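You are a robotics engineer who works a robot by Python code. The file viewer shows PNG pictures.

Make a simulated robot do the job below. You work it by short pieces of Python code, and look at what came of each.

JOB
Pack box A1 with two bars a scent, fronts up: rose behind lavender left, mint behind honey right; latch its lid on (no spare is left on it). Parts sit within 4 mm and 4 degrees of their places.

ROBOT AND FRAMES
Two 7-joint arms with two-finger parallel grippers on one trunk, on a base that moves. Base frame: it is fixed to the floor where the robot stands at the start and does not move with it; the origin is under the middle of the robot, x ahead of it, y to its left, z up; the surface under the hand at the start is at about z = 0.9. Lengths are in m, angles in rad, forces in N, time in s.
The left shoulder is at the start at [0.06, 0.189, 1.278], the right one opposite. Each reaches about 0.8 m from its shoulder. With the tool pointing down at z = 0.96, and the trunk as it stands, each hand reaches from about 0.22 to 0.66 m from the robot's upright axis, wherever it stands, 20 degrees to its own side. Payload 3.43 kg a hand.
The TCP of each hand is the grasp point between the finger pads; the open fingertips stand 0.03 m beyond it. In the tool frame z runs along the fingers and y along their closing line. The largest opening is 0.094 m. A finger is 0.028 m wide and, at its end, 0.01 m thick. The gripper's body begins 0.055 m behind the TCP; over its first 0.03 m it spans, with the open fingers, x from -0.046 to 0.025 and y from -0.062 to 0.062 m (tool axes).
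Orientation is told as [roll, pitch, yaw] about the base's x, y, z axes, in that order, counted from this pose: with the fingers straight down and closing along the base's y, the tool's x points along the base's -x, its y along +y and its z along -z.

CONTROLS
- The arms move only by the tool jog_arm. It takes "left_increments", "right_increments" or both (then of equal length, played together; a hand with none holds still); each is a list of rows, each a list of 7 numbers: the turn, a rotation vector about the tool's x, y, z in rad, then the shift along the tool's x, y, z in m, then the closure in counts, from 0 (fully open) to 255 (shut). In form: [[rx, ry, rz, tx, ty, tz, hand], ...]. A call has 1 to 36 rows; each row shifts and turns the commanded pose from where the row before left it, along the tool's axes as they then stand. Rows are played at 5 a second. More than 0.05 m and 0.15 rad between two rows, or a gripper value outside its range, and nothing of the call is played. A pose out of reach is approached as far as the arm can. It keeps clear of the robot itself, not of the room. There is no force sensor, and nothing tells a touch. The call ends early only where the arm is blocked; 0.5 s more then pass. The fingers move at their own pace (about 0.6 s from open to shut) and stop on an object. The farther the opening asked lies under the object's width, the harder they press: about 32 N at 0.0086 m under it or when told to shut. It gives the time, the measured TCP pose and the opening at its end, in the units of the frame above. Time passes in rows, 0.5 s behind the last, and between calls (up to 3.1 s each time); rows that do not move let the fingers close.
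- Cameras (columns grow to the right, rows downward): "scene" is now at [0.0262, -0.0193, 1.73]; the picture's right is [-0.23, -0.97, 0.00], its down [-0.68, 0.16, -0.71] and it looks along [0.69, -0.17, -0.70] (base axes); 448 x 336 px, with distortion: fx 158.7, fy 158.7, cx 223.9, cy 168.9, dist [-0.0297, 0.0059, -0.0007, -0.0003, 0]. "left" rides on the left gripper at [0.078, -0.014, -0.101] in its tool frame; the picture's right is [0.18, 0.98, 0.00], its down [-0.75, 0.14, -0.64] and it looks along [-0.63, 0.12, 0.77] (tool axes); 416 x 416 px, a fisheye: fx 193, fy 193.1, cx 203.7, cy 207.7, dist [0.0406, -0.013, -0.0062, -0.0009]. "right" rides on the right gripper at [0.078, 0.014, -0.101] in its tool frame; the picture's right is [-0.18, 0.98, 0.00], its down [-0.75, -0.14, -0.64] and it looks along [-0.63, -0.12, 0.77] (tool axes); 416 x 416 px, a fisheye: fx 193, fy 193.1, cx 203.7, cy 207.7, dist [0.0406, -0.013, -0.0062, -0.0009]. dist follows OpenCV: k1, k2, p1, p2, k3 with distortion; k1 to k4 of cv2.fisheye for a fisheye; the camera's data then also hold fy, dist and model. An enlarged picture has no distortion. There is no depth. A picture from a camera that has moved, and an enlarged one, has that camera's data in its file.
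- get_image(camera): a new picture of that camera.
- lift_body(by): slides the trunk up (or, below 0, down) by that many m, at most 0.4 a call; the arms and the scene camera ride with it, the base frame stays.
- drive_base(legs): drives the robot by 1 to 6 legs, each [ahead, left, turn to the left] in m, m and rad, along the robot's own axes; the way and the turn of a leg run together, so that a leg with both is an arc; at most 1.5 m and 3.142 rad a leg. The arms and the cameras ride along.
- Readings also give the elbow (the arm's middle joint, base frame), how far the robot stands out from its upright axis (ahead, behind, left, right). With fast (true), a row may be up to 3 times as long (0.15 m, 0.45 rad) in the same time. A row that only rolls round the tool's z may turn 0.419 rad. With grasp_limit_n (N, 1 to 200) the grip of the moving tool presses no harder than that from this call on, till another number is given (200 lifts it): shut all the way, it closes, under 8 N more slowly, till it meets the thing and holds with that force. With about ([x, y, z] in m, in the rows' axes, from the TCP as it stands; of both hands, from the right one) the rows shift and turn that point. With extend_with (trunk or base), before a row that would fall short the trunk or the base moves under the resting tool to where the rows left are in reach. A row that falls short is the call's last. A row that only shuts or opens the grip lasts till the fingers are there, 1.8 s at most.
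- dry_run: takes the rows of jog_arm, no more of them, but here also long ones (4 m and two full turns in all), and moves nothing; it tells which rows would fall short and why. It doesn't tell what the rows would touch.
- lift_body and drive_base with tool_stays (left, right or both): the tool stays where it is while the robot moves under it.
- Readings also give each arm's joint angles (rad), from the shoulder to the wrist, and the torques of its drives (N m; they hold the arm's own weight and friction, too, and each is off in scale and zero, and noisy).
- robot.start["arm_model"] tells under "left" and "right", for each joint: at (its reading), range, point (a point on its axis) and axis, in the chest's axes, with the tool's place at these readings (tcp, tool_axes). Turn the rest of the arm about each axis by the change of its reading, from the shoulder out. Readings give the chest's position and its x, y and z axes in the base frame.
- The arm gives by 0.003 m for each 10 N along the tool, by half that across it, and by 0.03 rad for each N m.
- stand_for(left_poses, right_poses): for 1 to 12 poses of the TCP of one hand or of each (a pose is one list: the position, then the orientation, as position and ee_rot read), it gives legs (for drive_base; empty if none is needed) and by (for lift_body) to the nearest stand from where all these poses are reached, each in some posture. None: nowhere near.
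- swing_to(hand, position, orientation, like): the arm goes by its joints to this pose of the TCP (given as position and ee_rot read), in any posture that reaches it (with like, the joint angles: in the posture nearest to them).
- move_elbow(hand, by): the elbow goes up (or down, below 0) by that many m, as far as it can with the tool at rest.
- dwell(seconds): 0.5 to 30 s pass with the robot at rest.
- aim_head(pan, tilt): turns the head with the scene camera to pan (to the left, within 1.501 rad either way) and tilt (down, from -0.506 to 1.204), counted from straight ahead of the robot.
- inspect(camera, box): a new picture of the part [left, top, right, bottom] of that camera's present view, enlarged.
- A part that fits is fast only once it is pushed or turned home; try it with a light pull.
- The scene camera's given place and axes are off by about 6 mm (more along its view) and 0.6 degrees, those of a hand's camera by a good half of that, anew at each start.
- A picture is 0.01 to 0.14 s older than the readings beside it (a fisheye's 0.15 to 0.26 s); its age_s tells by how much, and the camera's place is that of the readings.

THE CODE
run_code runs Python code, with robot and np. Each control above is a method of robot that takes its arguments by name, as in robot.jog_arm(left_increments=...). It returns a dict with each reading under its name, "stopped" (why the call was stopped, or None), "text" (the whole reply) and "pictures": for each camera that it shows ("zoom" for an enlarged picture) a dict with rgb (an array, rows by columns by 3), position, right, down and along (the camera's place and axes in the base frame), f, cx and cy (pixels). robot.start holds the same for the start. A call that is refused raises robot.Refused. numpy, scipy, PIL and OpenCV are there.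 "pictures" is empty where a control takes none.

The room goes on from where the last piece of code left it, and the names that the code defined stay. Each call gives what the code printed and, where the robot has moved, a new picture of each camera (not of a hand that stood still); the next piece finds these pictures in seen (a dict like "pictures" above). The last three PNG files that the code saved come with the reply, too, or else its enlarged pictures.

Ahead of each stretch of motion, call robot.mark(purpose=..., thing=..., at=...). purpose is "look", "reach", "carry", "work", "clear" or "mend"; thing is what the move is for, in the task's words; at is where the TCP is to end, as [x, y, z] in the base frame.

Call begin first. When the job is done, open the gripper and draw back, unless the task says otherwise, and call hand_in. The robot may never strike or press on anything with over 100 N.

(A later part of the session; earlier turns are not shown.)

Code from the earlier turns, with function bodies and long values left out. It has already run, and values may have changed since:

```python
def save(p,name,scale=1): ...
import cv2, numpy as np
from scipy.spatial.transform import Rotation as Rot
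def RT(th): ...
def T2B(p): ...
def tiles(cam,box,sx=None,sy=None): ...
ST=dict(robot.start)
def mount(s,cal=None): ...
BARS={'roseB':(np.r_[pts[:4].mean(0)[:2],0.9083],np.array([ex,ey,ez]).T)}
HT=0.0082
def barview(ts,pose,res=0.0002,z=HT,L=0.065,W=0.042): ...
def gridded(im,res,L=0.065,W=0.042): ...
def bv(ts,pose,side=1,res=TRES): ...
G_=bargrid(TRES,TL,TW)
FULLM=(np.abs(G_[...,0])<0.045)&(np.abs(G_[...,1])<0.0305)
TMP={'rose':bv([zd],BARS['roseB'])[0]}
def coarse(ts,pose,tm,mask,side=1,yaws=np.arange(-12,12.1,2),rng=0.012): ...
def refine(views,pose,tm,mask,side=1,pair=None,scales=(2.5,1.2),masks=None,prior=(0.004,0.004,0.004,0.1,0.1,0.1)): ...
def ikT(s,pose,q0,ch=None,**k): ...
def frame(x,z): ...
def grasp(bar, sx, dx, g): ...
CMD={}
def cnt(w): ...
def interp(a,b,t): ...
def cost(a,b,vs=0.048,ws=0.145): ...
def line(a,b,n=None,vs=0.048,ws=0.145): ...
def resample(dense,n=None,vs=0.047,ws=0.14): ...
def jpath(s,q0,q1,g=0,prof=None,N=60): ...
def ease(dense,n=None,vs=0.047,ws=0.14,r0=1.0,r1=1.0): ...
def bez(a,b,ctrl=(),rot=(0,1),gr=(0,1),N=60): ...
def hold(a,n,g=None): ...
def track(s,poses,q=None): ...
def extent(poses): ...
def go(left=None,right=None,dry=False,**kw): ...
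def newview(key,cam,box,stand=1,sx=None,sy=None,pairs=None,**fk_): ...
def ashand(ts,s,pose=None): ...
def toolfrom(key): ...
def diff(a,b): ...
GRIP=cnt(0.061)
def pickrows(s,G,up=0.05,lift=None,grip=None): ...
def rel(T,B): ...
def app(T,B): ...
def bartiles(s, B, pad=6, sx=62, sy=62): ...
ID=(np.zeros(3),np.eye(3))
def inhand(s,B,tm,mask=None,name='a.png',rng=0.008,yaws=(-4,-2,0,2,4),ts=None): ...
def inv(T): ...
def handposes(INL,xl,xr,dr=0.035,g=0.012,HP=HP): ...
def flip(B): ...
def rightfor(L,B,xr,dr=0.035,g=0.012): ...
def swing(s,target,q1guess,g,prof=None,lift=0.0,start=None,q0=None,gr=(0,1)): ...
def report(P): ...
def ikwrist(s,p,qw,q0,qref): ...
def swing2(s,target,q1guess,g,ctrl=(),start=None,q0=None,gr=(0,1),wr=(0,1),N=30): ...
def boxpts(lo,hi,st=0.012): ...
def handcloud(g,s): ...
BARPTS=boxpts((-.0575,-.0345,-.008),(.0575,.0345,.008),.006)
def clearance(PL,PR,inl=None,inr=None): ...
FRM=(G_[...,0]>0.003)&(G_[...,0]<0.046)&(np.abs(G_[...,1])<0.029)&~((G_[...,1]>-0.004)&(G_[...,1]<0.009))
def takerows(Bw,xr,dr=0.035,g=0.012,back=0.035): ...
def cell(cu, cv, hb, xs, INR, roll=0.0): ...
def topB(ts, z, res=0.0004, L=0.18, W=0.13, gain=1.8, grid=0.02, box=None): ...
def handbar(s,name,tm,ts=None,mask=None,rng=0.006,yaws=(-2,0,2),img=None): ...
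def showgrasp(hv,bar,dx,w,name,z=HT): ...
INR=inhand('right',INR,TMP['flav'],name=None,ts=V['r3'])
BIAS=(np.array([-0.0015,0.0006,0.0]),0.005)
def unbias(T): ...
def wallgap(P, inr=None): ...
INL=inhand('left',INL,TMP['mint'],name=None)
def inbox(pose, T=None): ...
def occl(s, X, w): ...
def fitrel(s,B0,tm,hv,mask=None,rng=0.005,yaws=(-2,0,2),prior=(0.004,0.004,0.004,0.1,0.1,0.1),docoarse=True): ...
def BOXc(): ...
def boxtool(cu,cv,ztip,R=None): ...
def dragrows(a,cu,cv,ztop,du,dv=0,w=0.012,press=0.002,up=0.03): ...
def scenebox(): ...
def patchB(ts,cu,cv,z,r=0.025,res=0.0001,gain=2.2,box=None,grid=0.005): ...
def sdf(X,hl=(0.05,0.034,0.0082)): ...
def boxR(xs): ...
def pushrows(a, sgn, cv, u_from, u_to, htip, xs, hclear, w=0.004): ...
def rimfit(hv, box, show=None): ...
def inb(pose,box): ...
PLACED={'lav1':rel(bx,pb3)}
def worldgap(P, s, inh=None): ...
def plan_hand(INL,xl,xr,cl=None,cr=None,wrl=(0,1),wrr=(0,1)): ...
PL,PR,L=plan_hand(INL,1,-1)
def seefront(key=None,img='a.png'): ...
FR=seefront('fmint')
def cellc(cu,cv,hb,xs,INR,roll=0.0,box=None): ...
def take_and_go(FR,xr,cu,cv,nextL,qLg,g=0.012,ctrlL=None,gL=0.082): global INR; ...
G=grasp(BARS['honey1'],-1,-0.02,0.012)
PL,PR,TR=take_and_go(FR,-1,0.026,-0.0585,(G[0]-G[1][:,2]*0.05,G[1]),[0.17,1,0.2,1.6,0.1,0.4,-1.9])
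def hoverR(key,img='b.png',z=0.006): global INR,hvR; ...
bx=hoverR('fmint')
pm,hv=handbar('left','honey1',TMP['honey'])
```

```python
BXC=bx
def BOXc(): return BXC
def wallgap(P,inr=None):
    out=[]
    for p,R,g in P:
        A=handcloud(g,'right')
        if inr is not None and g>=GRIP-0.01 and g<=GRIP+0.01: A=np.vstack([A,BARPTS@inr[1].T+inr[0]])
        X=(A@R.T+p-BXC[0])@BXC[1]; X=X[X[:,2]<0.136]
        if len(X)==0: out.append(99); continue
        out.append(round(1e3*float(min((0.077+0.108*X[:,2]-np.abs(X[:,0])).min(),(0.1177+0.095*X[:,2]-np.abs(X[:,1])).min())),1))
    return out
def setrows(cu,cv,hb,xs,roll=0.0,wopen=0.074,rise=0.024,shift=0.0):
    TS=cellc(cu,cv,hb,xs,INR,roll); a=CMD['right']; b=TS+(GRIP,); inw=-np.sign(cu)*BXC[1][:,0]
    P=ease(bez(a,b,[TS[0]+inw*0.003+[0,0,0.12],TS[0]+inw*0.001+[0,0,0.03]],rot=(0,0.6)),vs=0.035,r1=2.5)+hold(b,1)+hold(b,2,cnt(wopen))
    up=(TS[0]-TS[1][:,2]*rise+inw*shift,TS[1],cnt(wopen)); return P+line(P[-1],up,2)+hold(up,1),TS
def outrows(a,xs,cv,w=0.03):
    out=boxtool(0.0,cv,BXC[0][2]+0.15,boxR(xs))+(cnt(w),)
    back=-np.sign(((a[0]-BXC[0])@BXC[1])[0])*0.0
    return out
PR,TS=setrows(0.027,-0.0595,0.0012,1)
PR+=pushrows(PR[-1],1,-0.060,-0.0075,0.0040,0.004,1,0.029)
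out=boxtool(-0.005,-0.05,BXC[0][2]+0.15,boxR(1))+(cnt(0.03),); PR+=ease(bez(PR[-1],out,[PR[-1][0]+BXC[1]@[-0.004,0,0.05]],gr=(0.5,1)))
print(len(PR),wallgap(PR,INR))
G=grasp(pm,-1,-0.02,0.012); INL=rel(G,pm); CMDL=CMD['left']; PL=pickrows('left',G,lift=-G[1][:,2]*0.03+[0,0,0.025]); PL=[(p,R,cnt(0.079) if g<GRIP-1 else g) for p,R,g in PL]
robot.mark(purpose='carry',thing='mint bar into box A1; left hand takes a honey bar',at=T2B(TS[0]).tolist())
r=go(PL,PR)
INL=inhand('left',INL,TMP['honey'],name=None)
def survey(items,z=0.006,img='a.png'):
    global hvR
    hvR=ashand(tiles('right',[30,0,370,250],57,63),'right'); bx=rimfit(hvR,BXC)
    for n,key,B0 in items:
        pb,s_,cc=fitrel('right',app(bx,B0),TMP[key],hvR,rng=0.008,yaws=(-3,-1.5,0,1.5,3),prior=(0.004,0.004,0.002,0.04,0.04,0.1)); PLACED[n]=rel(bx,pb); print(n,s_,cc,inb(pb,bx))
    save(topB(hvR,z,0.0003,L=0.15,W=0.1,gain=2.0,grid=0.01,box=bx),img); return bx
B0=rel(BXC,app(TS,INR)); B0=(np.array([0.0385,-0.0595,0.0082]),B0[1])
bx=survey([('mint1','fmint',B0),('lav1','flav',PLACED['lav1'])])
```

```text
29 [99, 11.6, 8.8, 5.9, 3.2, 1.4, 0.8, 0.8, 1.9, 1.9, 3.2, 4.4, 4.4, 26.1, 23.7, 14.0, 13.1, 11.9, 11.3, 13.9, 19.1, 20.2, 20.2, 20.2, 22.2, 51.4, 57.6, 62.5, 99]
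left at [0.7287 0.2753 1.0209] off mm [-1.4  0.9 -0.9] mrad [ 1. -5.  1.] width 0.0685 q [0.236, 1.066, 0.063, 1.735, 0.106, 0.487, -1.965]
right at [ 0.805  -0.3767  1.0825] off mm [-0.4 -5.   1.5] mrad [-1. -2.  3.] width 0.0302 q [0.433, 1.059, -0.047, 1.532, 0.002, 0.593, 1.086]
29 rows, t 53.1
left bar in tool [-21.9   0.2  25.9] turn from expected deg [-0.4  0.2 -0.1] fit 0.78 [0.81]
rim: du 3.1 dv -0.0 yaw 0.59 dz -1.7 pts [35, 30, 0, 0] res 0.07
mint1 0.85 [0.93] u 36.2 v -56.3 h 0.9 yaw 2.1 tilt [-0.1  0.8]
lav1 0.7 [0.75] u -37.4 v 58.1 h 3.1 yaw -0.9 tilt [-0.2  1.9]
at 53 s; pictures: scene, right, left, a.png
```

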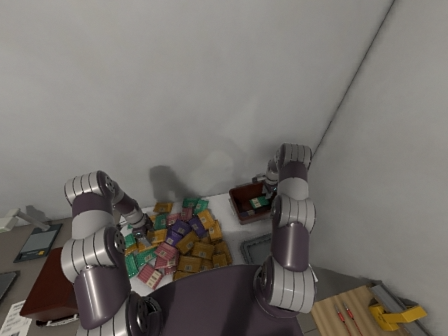

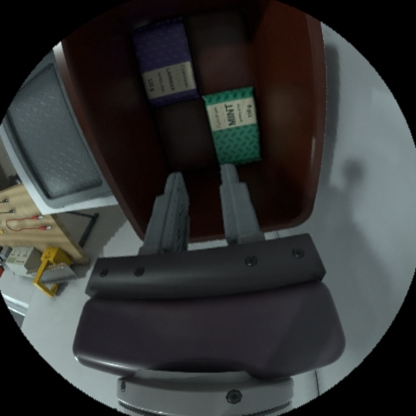

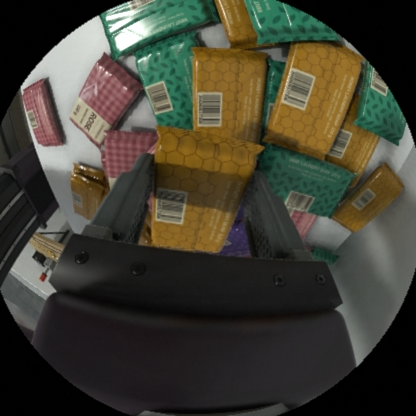

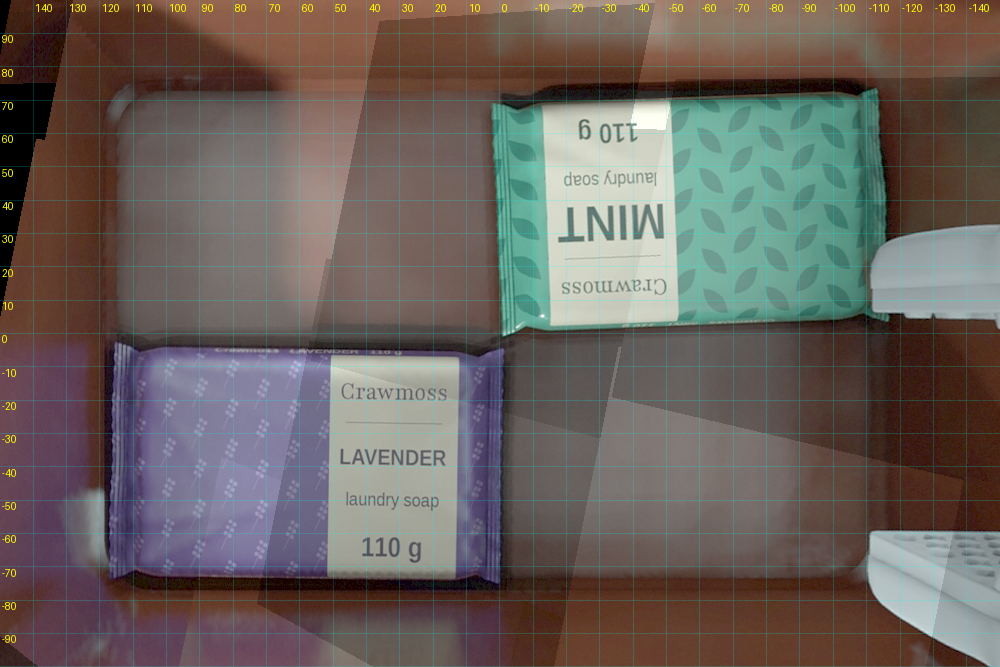

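```python
BXC=bx; BOX=(bx[0]+BIAS[0],bx[1])
PL,PR,L=plan_hand(INL,1,-1,cr=[[0.78,-0.27,1.2]])
robot.mark(purpose='carry',thing='honey bar, turned over from hand to hand',at=T2B(L[0]).tolist())
ok=min(worldgap(PL,'left',INL))>10 and min(worldgap(PR,'right'))>12 and clearance(PL,PR,INL).min()>25
if ok:
    r=go(PL,PR); FR=seefront('fhoney')
```

```text
19 19 rel [-0.013   0.      0.0262]
hands [480 454 421 395 376 357 334 311 289 254 218 185 156 131 108  87  66  48
  39]
L [27, 45, 60, 68, 77, 86, 96, 106, 116, 126, 134, 139, 144, 149, 154, 158, 160, 158, 157]
R [19, 30, 41, 51, 59, 66, 71, 73, 74, 74, 75, 76, 77, 79, 83, 86, 84, 85, 81]
[[ 0.23  1.07  0.06  1.73  0.11  0.49 -1.96]
 [ 0.16  0.68  0.2   2.18 -0.48 -0.2  -1.81]
 [ 0.27  0.63  0.33  2.25 -1.07 -0.89 -1.66]
 [ 0.09  1.02  0.37  1.69 -1.66 -1.58 -1.5 ]] [[ 0.42  1.06 -0.05  1.53  0.    0.59  1.09]
 [ 0.31  0.63  0.13  2.08 -0.63 -0.13  1.25]
 [ 0.45  0.57  0.28  2.23 -1.26 -0.85  1.41]
 [ 0.32  0.99  0.39  1.76 -1.89 -1.56  1.57]]
19 rows: every row is in reach
left at [0.7189 0.0251 1.1709] off mm [-3.  -0.9  1.1] mrad [-1. -0.  1.] width 0.0685 q [0.087, 1.148, 0.11, 1.861, -1.662, -1.573, -1.548]
right at [ 0.6863 -0.0772  1.1709] off mm [-1.  -1.   0.4] mrad [-2. -0.  4.] width 0.0862 q [0.325, 1.121, 0.143, 1.916, -1.899, -1.552, 1.534]
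19 rows, t 57.4
front: moved mm [0.8 0.7 2. ] deg [ 0.1 -0.2 -0.6] 0.6 [0.92]
at 57 s; pictures: scene, right, left, a.png
```

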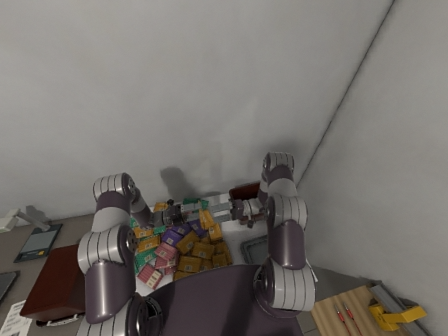

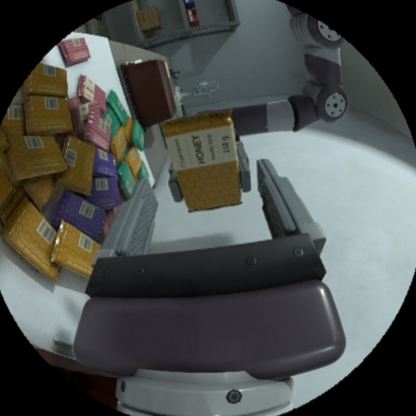

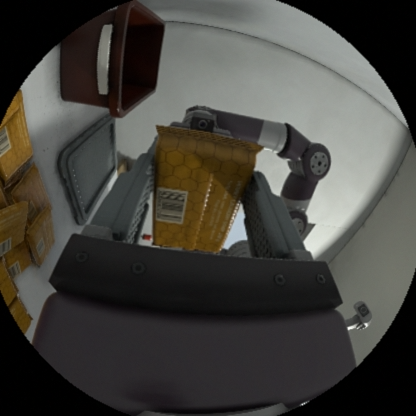

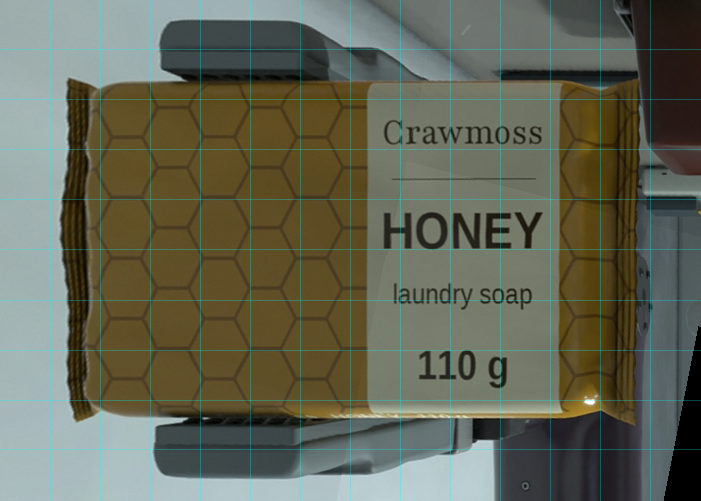

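```python
G=grasp(BARS['mintX'],-1,0.026,0.012)
PL,PR,TR=take_and_go(FR,-1,-0.029,-0.059,(G[0]-G[1][:,2]*0.05,G[1]),[0.1,1.2,0.1,1.3,0.2,0.5,-0.2],g=0.012)
ok=min(worldgap(PL,'left'))>3 and min(worldgap(PR,'right',INR))>12 and clearance(PL,PR).min()>=5
robot.mark(purpose='carry',thing='honey bar to box A1, front right',at=T2B(TR[0]-[0,0,0.145]).tolist())
if ok:
    r=go(PL,PR); bx=hoverR('fhoney')
    pm,hv=handbar('left','mintX',TMP['mint']); showgrasp(hv,pm,0.026,0.082,'a.png')
```

```text
hands [ 32  13   7   7   7   7   7   7   7  18  33  50  69  90 113 138 165 194
 225 251 273 294 306 312 320 329 341 353 368 387 410 434 461 486 497]
bar-left [ 13  29  47  67  88 112]
L [157, 157, 157, 157, 157, 157, 157, 152, 152, 151, 151, 150, 148, 146, 144, 141, 139, 137, 134, 130, 126, 122, 116, 110, 104, 97, 90, 82, 74, 65, 56, 47, 31, 14, 6]
R [82, 82, 82, 89, 89, 89, 89, 89, 89, 86, 93, 97, 101, 104, 109, 108, 99, 93, 85, 82, 75, 72, 70, 67, 64, 61, 57, 54, 50, 47, 43, 39, 35, 31, 29]
[[ 0.11  1.16  0.11  1.85 -1.68 -1.58 -1.54]
 [ 0.19  0.71  0.16  2.25 -1.09 -0.9  -1.2 ]
 [ 0.07  0.76  0.12  1.96 -0.42 -0.13 -0.8 ]
 [ 0.19  1.26  0.07  1.22  0.25  0.64 -0.41]] [[ 0.17  1.11  0.16  1.95 -1.73 -1.55  1.48]
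 [ 0.33  0.6   0.19  2.35 -1.16 -0.84  1.34]
 [ 0.27  0.56  0.17  2.15 -0.58 -0.13  1.21]
 [ 0.44  0.89  0.14  1.55 -0.    0.57  1.07]]
35 rows: every row is in reach
left at [0.855  0.2606 1.005 ] off mm [-0.9 -0.3  1.3] mrad [-5. -0.  0.] width 0.0827 q [0.188, 1.312, -0.045, 1.297, 0.26, 0.63, -0.426]
right at [ 0.7853 -0.3707  1.0998] off mm [ 0.4 -0.9 -0.6] mrad [ 2. -2.  1.] width 0.0682 q [0.442, 1.033, -0.162, 1.717, 0.005, 0.55, 1.066]
35 rows, t 65.5
right bar in tool [-13.4   0.2  27.4] turn from expected deg [-0.4  0.1 -0.2] fit 0.76 [0.92]
rim: du -1.7 dv -1.6 yaw -0.01 dz 0.4 pts [36, 18, 0, 1] res 0.01
map  p [0.8292 0.2498 0.9286] yaw -1.1  long-tilt -0.3  cross-tilt -8.8
hand p [0.831  0.2497 0.9265] yaw -1.7  long-tilt -2.1  cross-tilt -6.0 0.75 [0.93]
at 65 s; pictures: scene, right, left, b.png, a.png
```

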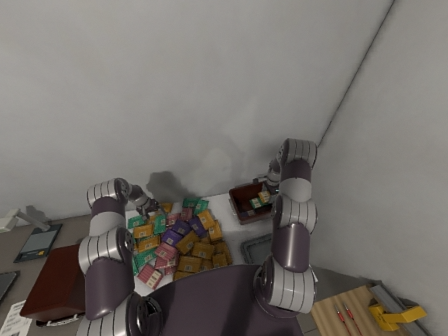

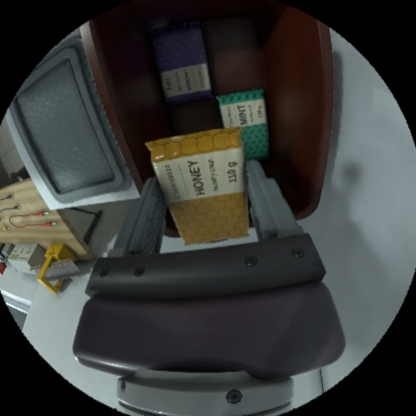

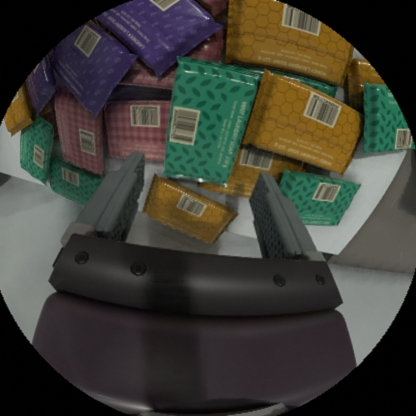

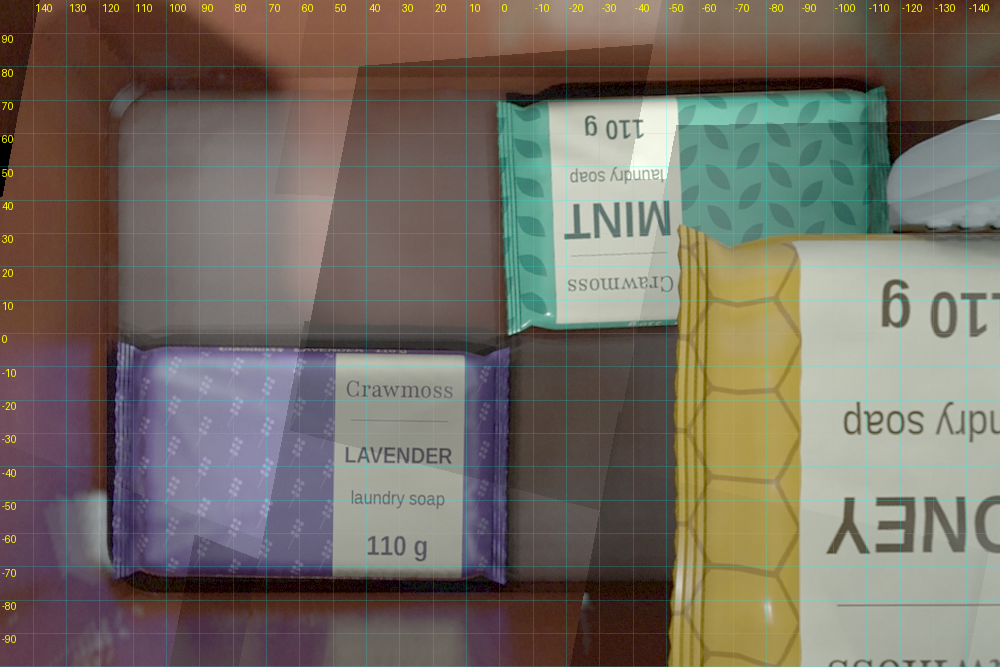

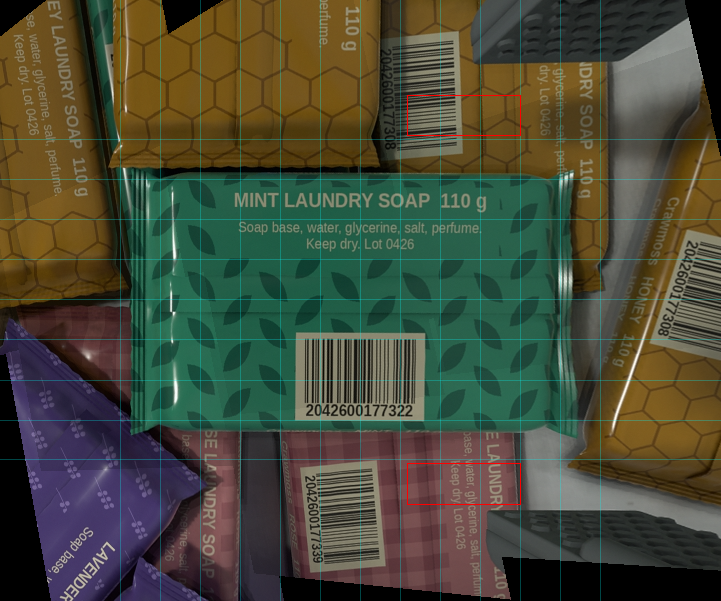

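```python
BXC=bx
ROLL=np.radians(4)
def cell2(cu,cv,hb,xs,roll,yaw=0.0):
    # roll: the hand leans toward the middle of the box
    box=app(BXC,(np.array([cu,cv,0]),RT(np.radians(yaw)))); return cellc(0,0,hb,xs,INR,-np.sign(cu)*roll,box)
T1=cell2(-0.031,-0.0595,0.045,1,ROLL,1.0); print(T1[1][:,2],rel(BXC,T1)[0])
a=CMD['right']; PR=ease(bez(a,T1+(GRIP,),[T1[0]+BXC[1]@[0.004,0,0.07]],rot=(0,0.6)),vs=0.035,r1=2); print(wallgap(PR,INR))
G=grasp(pm,-1,0.026,0.011); INL=rel(G,pm); PL=pickrows('left',G,lift=-G[1][:,2]*0.03+[0,0,0.03]); PL=[(p,R,cnt(0.079) if g<GRIP-1 else g) for p,R,g in PL]
robot.mark(purpose='carry',thing='honey bar into box A1; left hand takes a mint bar',at=T2B(T1[0]-[0,0,0.025]).tolist())
r=go(PL,PR)
INL=inhand('left',INL,TMP['mint'],name=None)
def hidden_by(B):
    def fn(X):
        o=mount('right')[1]; Xb=(X-B[0])@B[1]; ob=(o-B[0])@B[1]; d=Xb-ob; hl=np.array([0.061,0.038,0.009])
        with np.errstate(divide='ignore',invalid='ignore'): t1=(-hl-ob)/d; t2=(hl-ob)/d
        tn=np.minimum(t1,t2).max(-1); tf=np.maximum(t1,t2).min(-1); return (tn<tf)&(tn<1)&(tf>0)
    return fn
def fitplaced(n,key,hv,box,held=None,prior=(0.004,0.004,0.002,0.02,0.02,0.05)):
    B0=app(box,PLACED[n]); T=rel(CMD['right'],B0); X=G_@T[1].T+T[0]; hid=occl('right',X,ST['right_gripper_width'])
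    if held is not None: hid|=hidden_by(held)(X)
    m=cv2.erode(np.uint8(~hid),np.ones((13,13)))>0
    pose,cc=refine([hv],B0,TMP[key],FULLM,masks=[m],prior=prior,scales=(4,2.5,1.2)); print(n,cc,'seen %.2f'%(m&FULLM).mean(),inb(pose,box)); return pose
ts=tiles('right',[30,0,370,250],57,63); hvR=ashand(ts,'right'); bx=rimfit(hvR,BXC)
INR=inhand('right',INR,TMP['fhoney'],name=None,ts=ts,rng=0.003,yaws=(0,))
pa=fitplaced('mint1','fmint',hvR,bx,INR); pl=fitplaced('lav1','flav',hvR,bx,INR); print('held',inb(app(CMD['right'],INR),bx))
save(topB(hvR,0.008,0.0003,L=0.15,W=0.1,gain=2.0,grid=0.01,box=bx),'a.png')
```

```text
[-0.07568163 -0.00806221 -0.99709944] [-0.02926153 -0.0459675   0.08048551]
[99, 11.4, 7.9, 5.4, 4.6]
left at [0.8591 0.2569 1.0122] off mm [-0.2  2.1 -0.1] mrad [-3.  2.  3.] width 0.0685 q [0.157, 1.304, -0.042, 1.267, 0.159, 0.675, -0.312]
right at [ 0.7828 -0.3726  0.9822] off mm [-0.3 -1.9  0.7] mrad [ 6.  1. -4.] width 0.0682 q [0.431, 1.344, -0.105, 1.452, -0.068, 0.515, 1.133]
10 rows, t 69.3
left bar in tool [25.6  0.1 28.2] turn from expected deg [ 0.   0.1 -0.6] fit 0.86 [0.91]
rim: du 1.6 dv -0.0 yaw -0.00 dz -0.0 pts [0, 1, 0, 0] res 0.0
right bar in tool [-13.2   0.1  27.2] turn from expected deg [0.2 0.2 0.1] fit 0.81 [0.84]
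mint1 [0.88] seen 0.51 u 35.5 v -56.6 h 0.9 yaw 2.3 tilt [-1.1  1.3]
lav1 [0.7] seen 0.89 u -38.8 v 57.5 h 2.3 yaw -0.5 tilt [0.4 2.5]
held u -32.6 v -59.3 h 45.2 yaw 0.9 tilt [0.2 4.2]
at 69 s; pictures: scene, right, left, a.png
```

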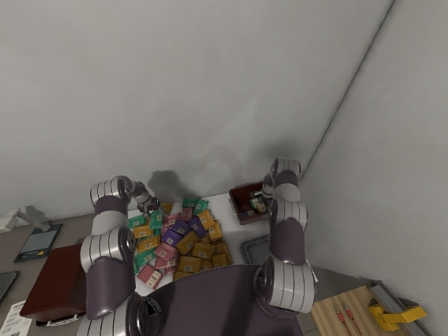

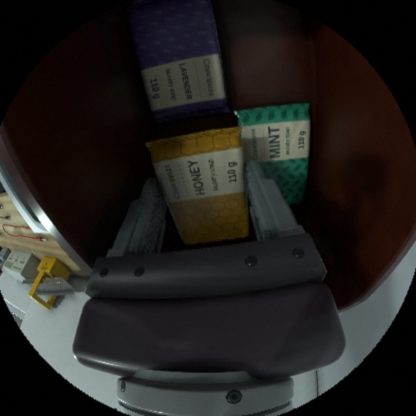

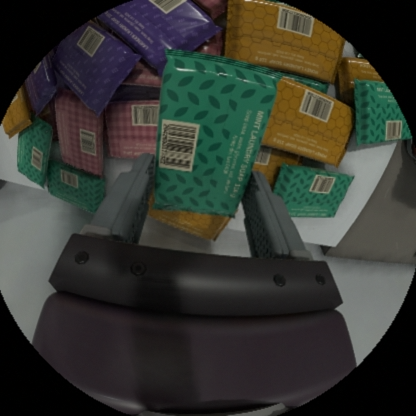

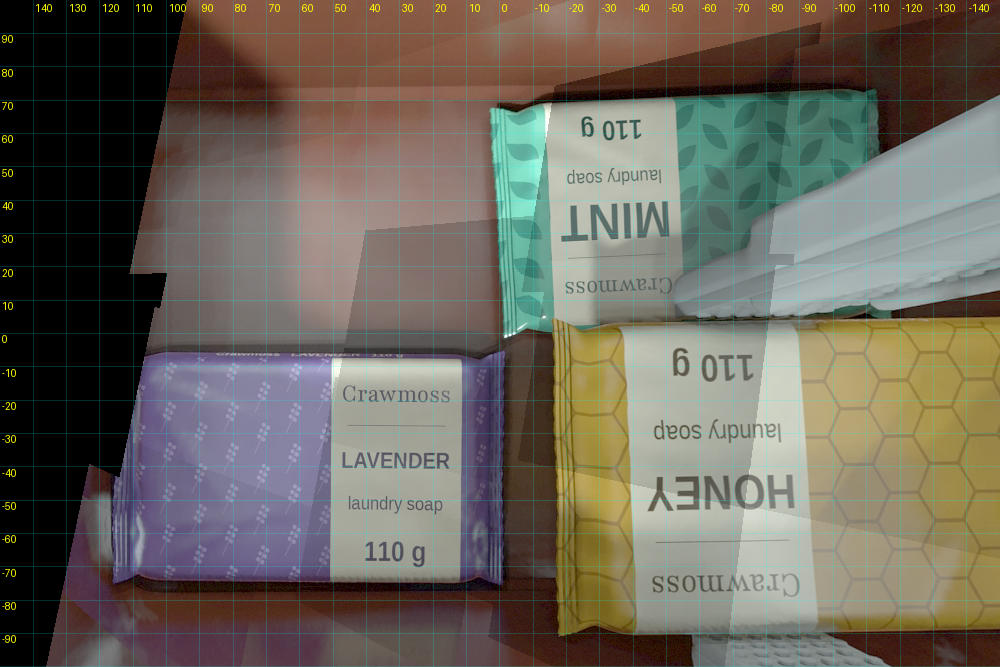

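```python
BXC=app(BXC,(np.array([0.0006,0,0]),np.eye(3)))
def releaserows(T,wopen=0.0725,rise=0.028):
    b=T+(GRIP,); P=ease(bez(CMD['right'],b),vs=0.015,r1=1.5)+hold(b,1)+hold(b,2,cnt(wopen))
    up=(T[0]-T[1][:,2]*rise,T[1],cnt(wopen)); return P+ease(bez(P[-1],up),vs=0.025)
T2=cell2(-0.0328,-0.0592,0.020,1,ROLL,1.5); PR=releaserows(T2); print(wallgap(PR,INR))
r=go(right=PR)
def look_in(items,ref=None,z=0.008,img='a.png',rng=0.008):
    global hvR
    hvR=ashand(tiles('right',[30,0,370,250],57,63),'right')
    for n,key in ref or []: fitplaced(n,key,hvR,BXC)
    out={}
    for n,key,B0 in items:
        pb,s_,cc=fitrel('right',app(BXC,B0),TMP[key],hvR,rng=rng,yaws=(-3,-1.5,0,1.5,3),prior=(0.004,0.004,0.008,0.2,0.2,0.1)); out[n]=rel(BXC,pb); print(n,s_,cc,inb(pb,BXC))
    save(topB(hvR,z,0.0003,L=0.15,W=0.1,gain=2.0,grid=0.01,box=BXC),img); return out
Bh=rel(BXC,cellc(-0.034,-0.059,0,1,ID)); Bh=rel(BXC,app(cellc(-0.034,-0.059,0,1,INR),INR))
o=look_in([('honey1','fhoney',Bh)],[('mint1','fmint'),('lav1','flav')])
```

```text
[4.2, 2.8, 2.3, 2.3, 0.2, 0.2, 1.4, 4.0, 5.2]
right at [ 0.7829 -0.3726  0.9848] off mm [-0.7 -2.4  0.6] mrad [ 5.  1. -2.] width 0.0724 q [0.431, 1.328, -0.093, 1.456, -0.075, 0.511, 1.127]
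9 rows, t 71.7
mint1 [0.91] seen 0.49 u 32.3 v -56.4 h 1.3 yaw -0.8 tilt [-1.   1.1]
lav1 [0.69] seen 0.89 u -40.6 v 58.3 h 2.5 yaw -1.0 tilt [0.5 2.5]
honey1 0.65 [0.78] u -36.3 v -58.7 h 1.8 yaw -0.6 tilt [-0.7 -0.3]
at 72 s; pictures: scene, right, a.png
```

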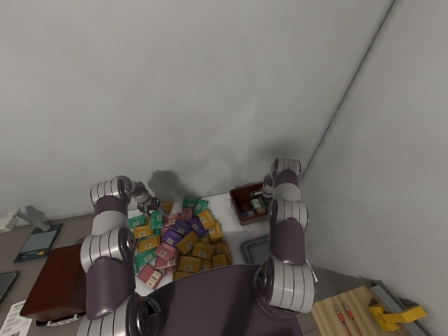

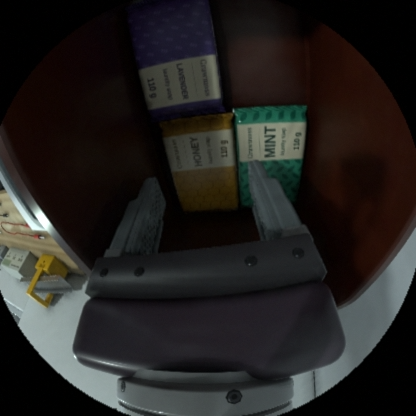

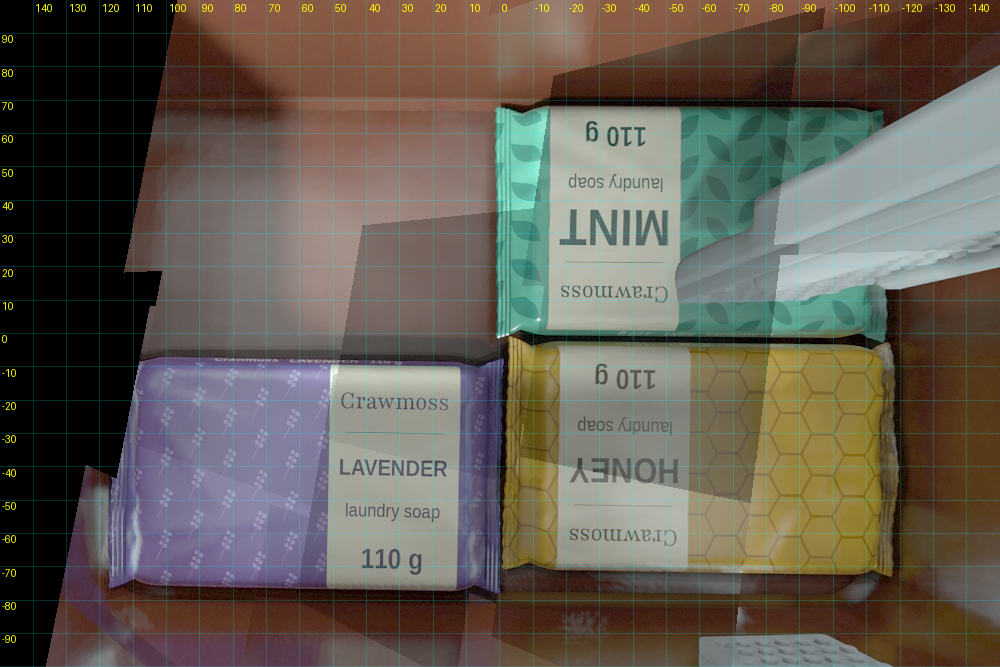

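```python
out=boxtool(-0.004,-0.046,BXC[0][2]+0.15,boxR(1))+(cnt(0.0725),); PR=ease(bez(CMD['right'],out,[CMD['right'][0]+BXC[1]@[0.012,0,0.05]])); print(wallgap(PR))
robot.mark(purpose='clear',thing='honey bar in box A1',at=T2B(out[0]).tolist())
r=go(right=PR)
PLACED['honey1']=(o['honey1'][0]+[0.004,0,0],o['honey1'][1]); PLACED['mint1']=(PLACED['mint1'][0],o['honey1'][1])
BXC=app(BXC,(np.array([-0.003,0,0]),np.eye(3)))
bx=survey([('mint1','fmint',PLACED['mint1']),('honey1','fhoney',PLACED['honey1']),('lav1','flav',PLACED['lav1'])])
```

```text
[11.0, 22.6, 36.4, 99]
right at [ 0.806  -0.3696  1.0809] off mm [-2.9 -0.4 -0.1] mrad [-2.  3. -4.] width 0.0724 q [0.419, 1.1, -0.117, 1.569, -0.002, 0.588, 1.098]
4 rows, t 73.0
rim: du -0.2 dv -0.0 yaw -0.58 dz 0.4 pts [33, 26, 0, 0] res 0.09
mint1 0.85 [0.94] u 38.3 v -57.0 h 2.6 yaw 0.1 tilt [-0.2  0.2]
honey1 0.71 [0.83] u -30.4 v -60.3 h 2.9 yaw 0.0 tilt [-0.7 -0.9]
lav1 0.67 [0.76] u -36.0 v 56.7 h 4.8 yaw -0.3 tilt [0.2 2.3]
at 73 s; pictures: scene, right, a.png
```

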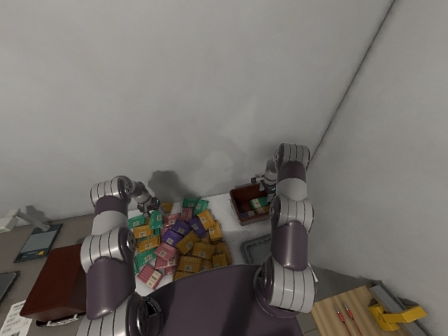

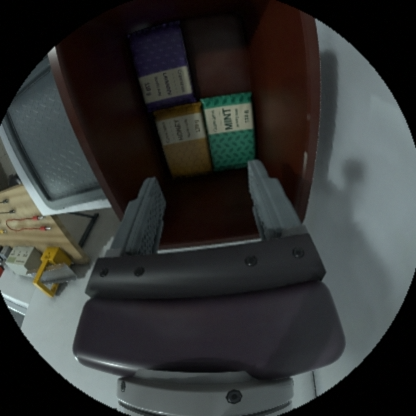

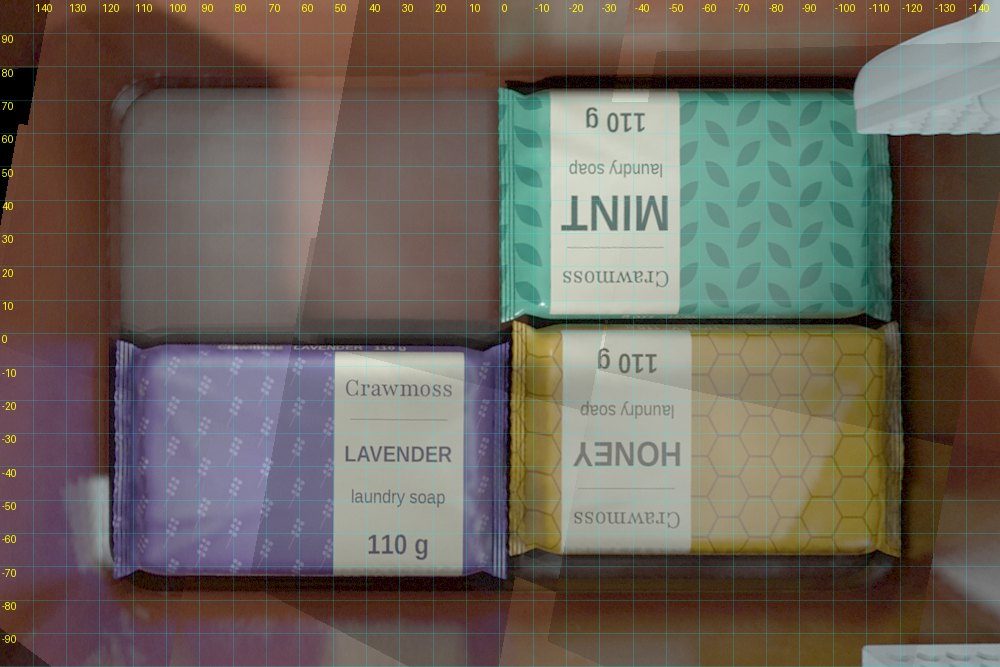

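```python
BXC=bx; BOX=(bx[0]+BIAS[0],bx[1])
def dragrows2(a,cu,cv,ztop,du,dv,xs,w=0.012,press=0.002):
    g=cnt(w); R=boxR(xs); A=boxtool(cu,cv,ztop+0.006,R)+(g,); Bp=boxtool(cu,cv,ztop-press,R)+(g,); C=boxtool(cu+du,cv+dv,ztop-press,R)+(g,)
    return ease(bez(a,A,[A[0]+[0,0,0.04]] if a[0][2]-A[0][2]>0.06 else [],gr=(0,0.5)),r1=1.5)+line(A,Bp,2)+hold(Bp,1)+ease(bez(Bp,C),vs=0.005)+hold(C,1)
PR=dragrows2(CMD['right'],-0.018,-0.060,0.9187,-0.0062,0.001,1)
out=boxtool(-0.004,-0.046,BXC[0][2]+0.15,boxR(1))+(cnt(0.04),); PR+=ease(bez(PR[-1],out,[PR[-1][0]+[0,0,0.06]],gr=(0.4,1))); print(wallgap(PR))
robot.mark(purpose='work',thing='honey bar, slid to its place in box A1',at=T2B(PR[-6][0]).tolist())
r=go(right=PR)
bx=survey([('mint1','fmint',PLACED['mint1']),('honey1','fhoney',PLACED['honey1']),('lav1','flav',PLACED['lav1'])])
```

```text
[47.8, 52.1, 20.9, 18.7, 18.3, 17.9, 17.9, 16.3, 13.2, 11.7, 11.7, 14.8, 46.5, 54.7, 99]
right at [ 0.8035 -0.3703  1.0813] off mm [-1.7 -0.9  0.3] mrad [-4. -4. -1.] width 0.0403 q [0.424, 1.063, -0.058, 1.559, 0.0, 0.571, 1.1]
15 rows, t 76.5
rim: du -1.6 dv -0.0 yaw -0.13 dz 1.0 pts [36, 33, 0, 0] res 0.15
mint1 0.86 [0.93] u 37.9 v -56.8 h 2.9 yaw 0.0 tilt [-0.1  0.8]
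honey1 0.73 [0.86] u -33.2 v -59.0 h 3.8 yaw 0.4 tilt [-0.5 -0.5]
lav1 0.68 [0.76] u -35.8 v 57.2 h 5.8 yaw 0.3 tilt [0.2 2.2]
at 76 s; pictures: scene, right, a.png
```

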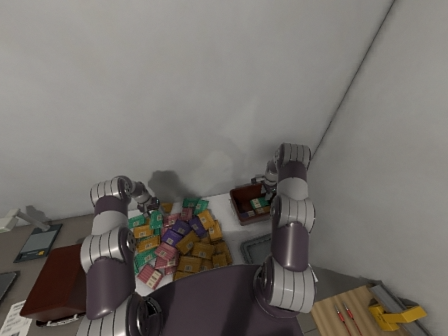

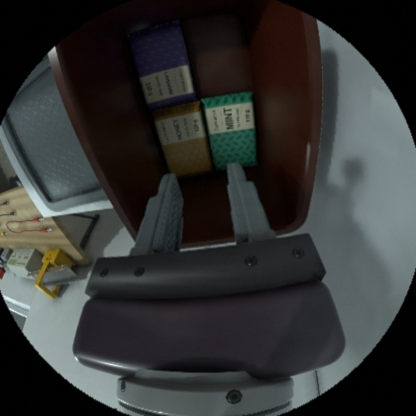

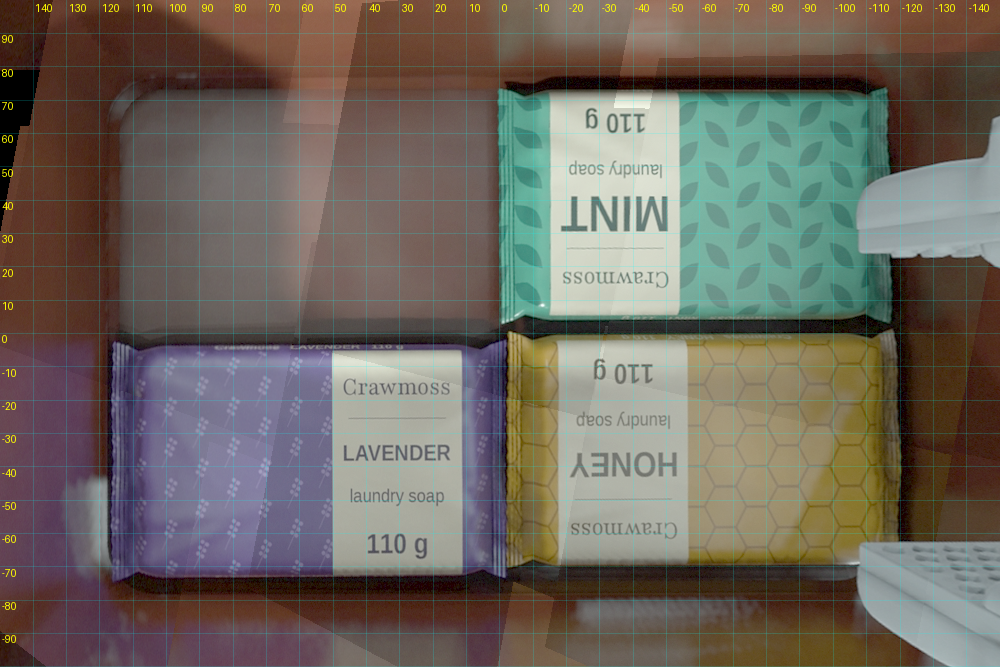

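```python
BXC=bx; BOX=(bx[0]+BIAS[0],bx[1])
PL,PR,L=plan_hand(INL,-1,-1,cl=[[0.82,0.22,1.17]],cr=[[0.78,-0.27,1.2]])
robot.mark(purpose='carry',thing='mint bar, turned over from hand to hand',at=T2B(L[0]).tolist())
ok=min(worldgap(PL,'left',INL))>5 and min(worldgap(PR,'right'))>12 and clearance(PL,PR,INL).min()>25
if ok:
    r=go(PL,PR); FR=seefront('fmint')
```

```text
18 19 rel [-0.0094 -0.      0.0262]
hands [465 428 395 372 358 343 327 315 283 244 210 178 150 125 102  82  63  47
  39]
L [25, 43, 56, 69, 79, 85, 90, 95, 101, 108, 116, 124, 133, 142, 150, 159, 162, 159, 158]
R [19, 30, 40, 50, 58, 65, 69, 72, 73, 73, 75, 76, 77, 81, 84, 85, 83, 83, 80]
[[ 0.15  1.3  -0.04  1.26  0.16  0.68 -0.31]
 [ 0.05  0.8   0.14  1.9  -0.45 -0.07  0.34]
 [ 0.18  0.66  0.28  2.11 -1.06 -0.83  0.99]
 [ 0.1   1.03  0.35  1.69 -1.67 -1.58  1.64]] [[ 0.42  1.06 -0.06  1.56  0.    0.57  1.1 ]
 [ 0.32  0.63  0.12  2.1  -0.63 -0.14  1.26]
 [ 0.46  0.57  0.27  2.23 -1.26 -0.86  1.42]
 [ 0.32  1.    0.39  1.75 -1.88 -1.57  1.58]]
19 rows: every row is in reach
left at [0.725  0.027  1.1703] off mm [-0.6 -1.2  0.2] mrad [ 3.  6. -3.] width 0.0685 q [0.091, 1.187, 0.045, 1.873, -1.667, -1.573, 1.607]
right at [ 0.6884 -0.078   1.1708] off mm [-2.1 -1.8  0.7] mrad [ 2. -2. -0.] width 0.0859 q [0.323, 1.176, 0.056, 1.957, -1.888, -1.559, 1.532]
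19 rows, t 81.3
front: moved mm [1.6 0.  0.8] deg [-0.1 -0.1 -0.2] 0.89 [0.94]
at 81 s; pictures: scene, right, left, a.png
```

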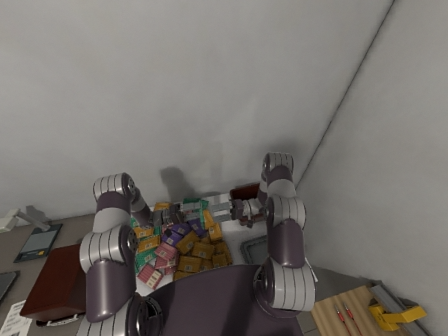

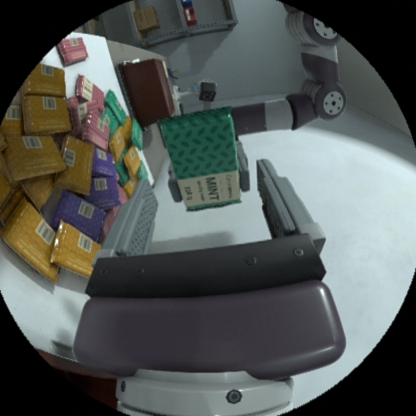

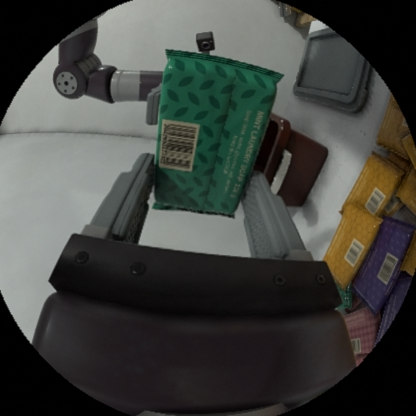

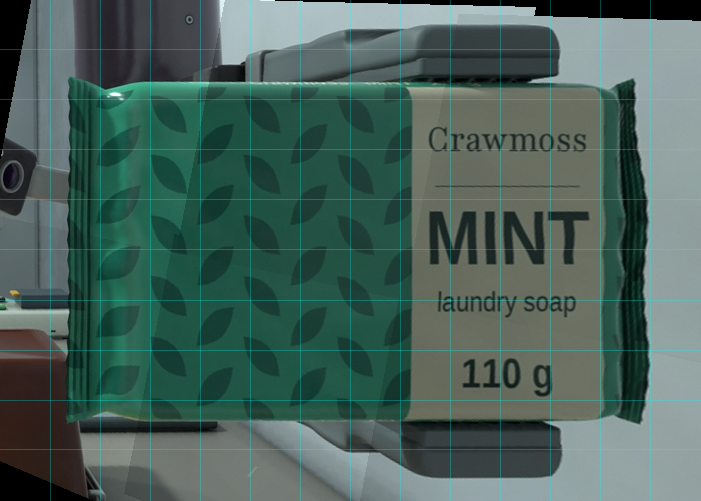

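```python
GONE={'lav1','mint2','honey1','mintX'}; BAD={'honey10','lav3','honey8','honey9'}
def fingergap(G,w,name,shift=np.zeros(3)):
    F=np.vstack([boxpts((-.014,s*w/2,0.0),(.014,s*w/2,0.03),0.002)+[0,s*t,0] for s in (1,-1) for t in (0,0.005,0.01)])@G[1].T+G[0]; out={}
    for n,B in BARS.items():
        if n==name or n in GONE or n in BAD: continue
        d=sdf((F-B[0]-shift)@B[1],(0.054,0.0345,0.0082)).min()
        if d<0.008: out[n]=round(d*1e3,1)
    return out
for dx in (-0.025,-0.018,0.018,0.025): print(dx,fingergap(grasp(BARS['honey2'],1,dx,0.011),0.078,'honey2'))
G=grasp(BARS['honey2'],1,-0.02,0.011)
PL,PR,TR=take_and_go(FR,-1,0.024,-0.058,(G[0]-G[1][:,2]*0.05,G[1]),[-0.48,1.2,0.1,1.3,0,0.5,0.8],g=0.012,ctrlL=[[0.73,0.14,1.17],[0.8,0.03,1.15]],gL=0.078)
ok=min(worldgap(PL,'left'))>3 and min(worldgap(PR,'right',INR))>12 and clearance(PL,PR).min()>=5 and clearance(PL[10:],PR[10:],None,INR).min()>15
robot.mark(purpose='carry',thing='mint bar to box A1, back right',at=T2B(TR[0]-[0,0,0.147]).tolist())
if ok:
    r=go(PL,PR); bx=hoverR('fmint')
    pm,hv=handbar('left','honey2',TMP['honey']); showgrasp(hv,pm,-0.02,0.078,'a.png')
```

```text
-0.025 {'lav4': np.float64(-1.4)}
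-0.018 {'lav4': np.float64(-1.3)}
0.018 {'lav4': np.float64(-0.4), 'honey6': np.float64(5.5)}
0.025 {'lav4': np.float64(-0.2), 'honey6': np.float64(5.5)}
hands [ 35  16   7   7   7   7   7   7   7  22  39  54  66  80  94 110 127 146
 166 186 184 180 177 176 177 186 199 208]
bar-left [19 36 52 66 78 89]
L [158, 158, 158, 158, 158, 158, 158, 153, 153, 152, 152, 152, 150, 147, 144, 142, 139, 137, 134, 130, 125, 119, 109, 96, 80, 60, 38, 27]
R [80, 80, 80, 87, 87, 87, 87, 87, 87, 86, 94, 100, 106, 111, 98, 87, 82, 73, 70, 66, 62, 58, 53, 48, 43, 37, 32, 29]
[[ 0.12  1.2   0.04  1.86 -1.69 -1.58  1.61]
 [ 0.08  0.76  0.12  2.23 -1.18 -0.92  1.36]
 [-0.32  0.75  0.11  2.   -0.6  -0.18  1.07]
 [-0.45  1.2   0.08  1.29 -0.01  0.57  0.78]] [[ 0.17  1.17  0.07  1.98 -1.73 -1.56  1.49]
 [ 0.31  0.64  0.11  2.37 -1.15 -0.8   1.37]
 [ 0.23  0.62  0.1   2.09 -0.58 -0.04  1.25]
 [ 0.4   1.03  0.06  1.34 -0.    0.71  1.12]]
28 rows: every row is in reach
left at [ 0.8105 -0.0126  1.0194] off mm [-2.  -2.1  1.8] mrad [-2. -1. -3.] width 0.0776 q [-0.454, 1.295, -0.136, 1.426, -0.009, 0.55, 0.777]
right at [ 0.8294 -0.3755  1.1008] off mm [-2.3 -3.3  0.4] mrad [ 1. -3.  1.] width 0.0683 q [0.41, 1.127, -0.164, 1.48, 0.005, 0.693, 1.11]
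28 rows, t 88.0
right bar in tool [-9.4  0.1 26.7] turn from expected deg [-0.2 -0.4 -0.3] fit 0.85 [0.9]
rim: du 0.6 dv 0.9 yaw -0.15 dz 0.5 pts [29, 30, 0, 2] res 0.06
map  p [ 0.794  -0.0165  0.9402] yaw -161.5  long-tilt -0.4  cross-tilt -0.2
hand p [ 0.7963 -0.0158  0.937 ] yaw -161.6  long-tilt -1.2  cross-tilt -0.0 0.78 [0.87]
at 88 s; pictures: scene, right, left, b.png, a.png
```

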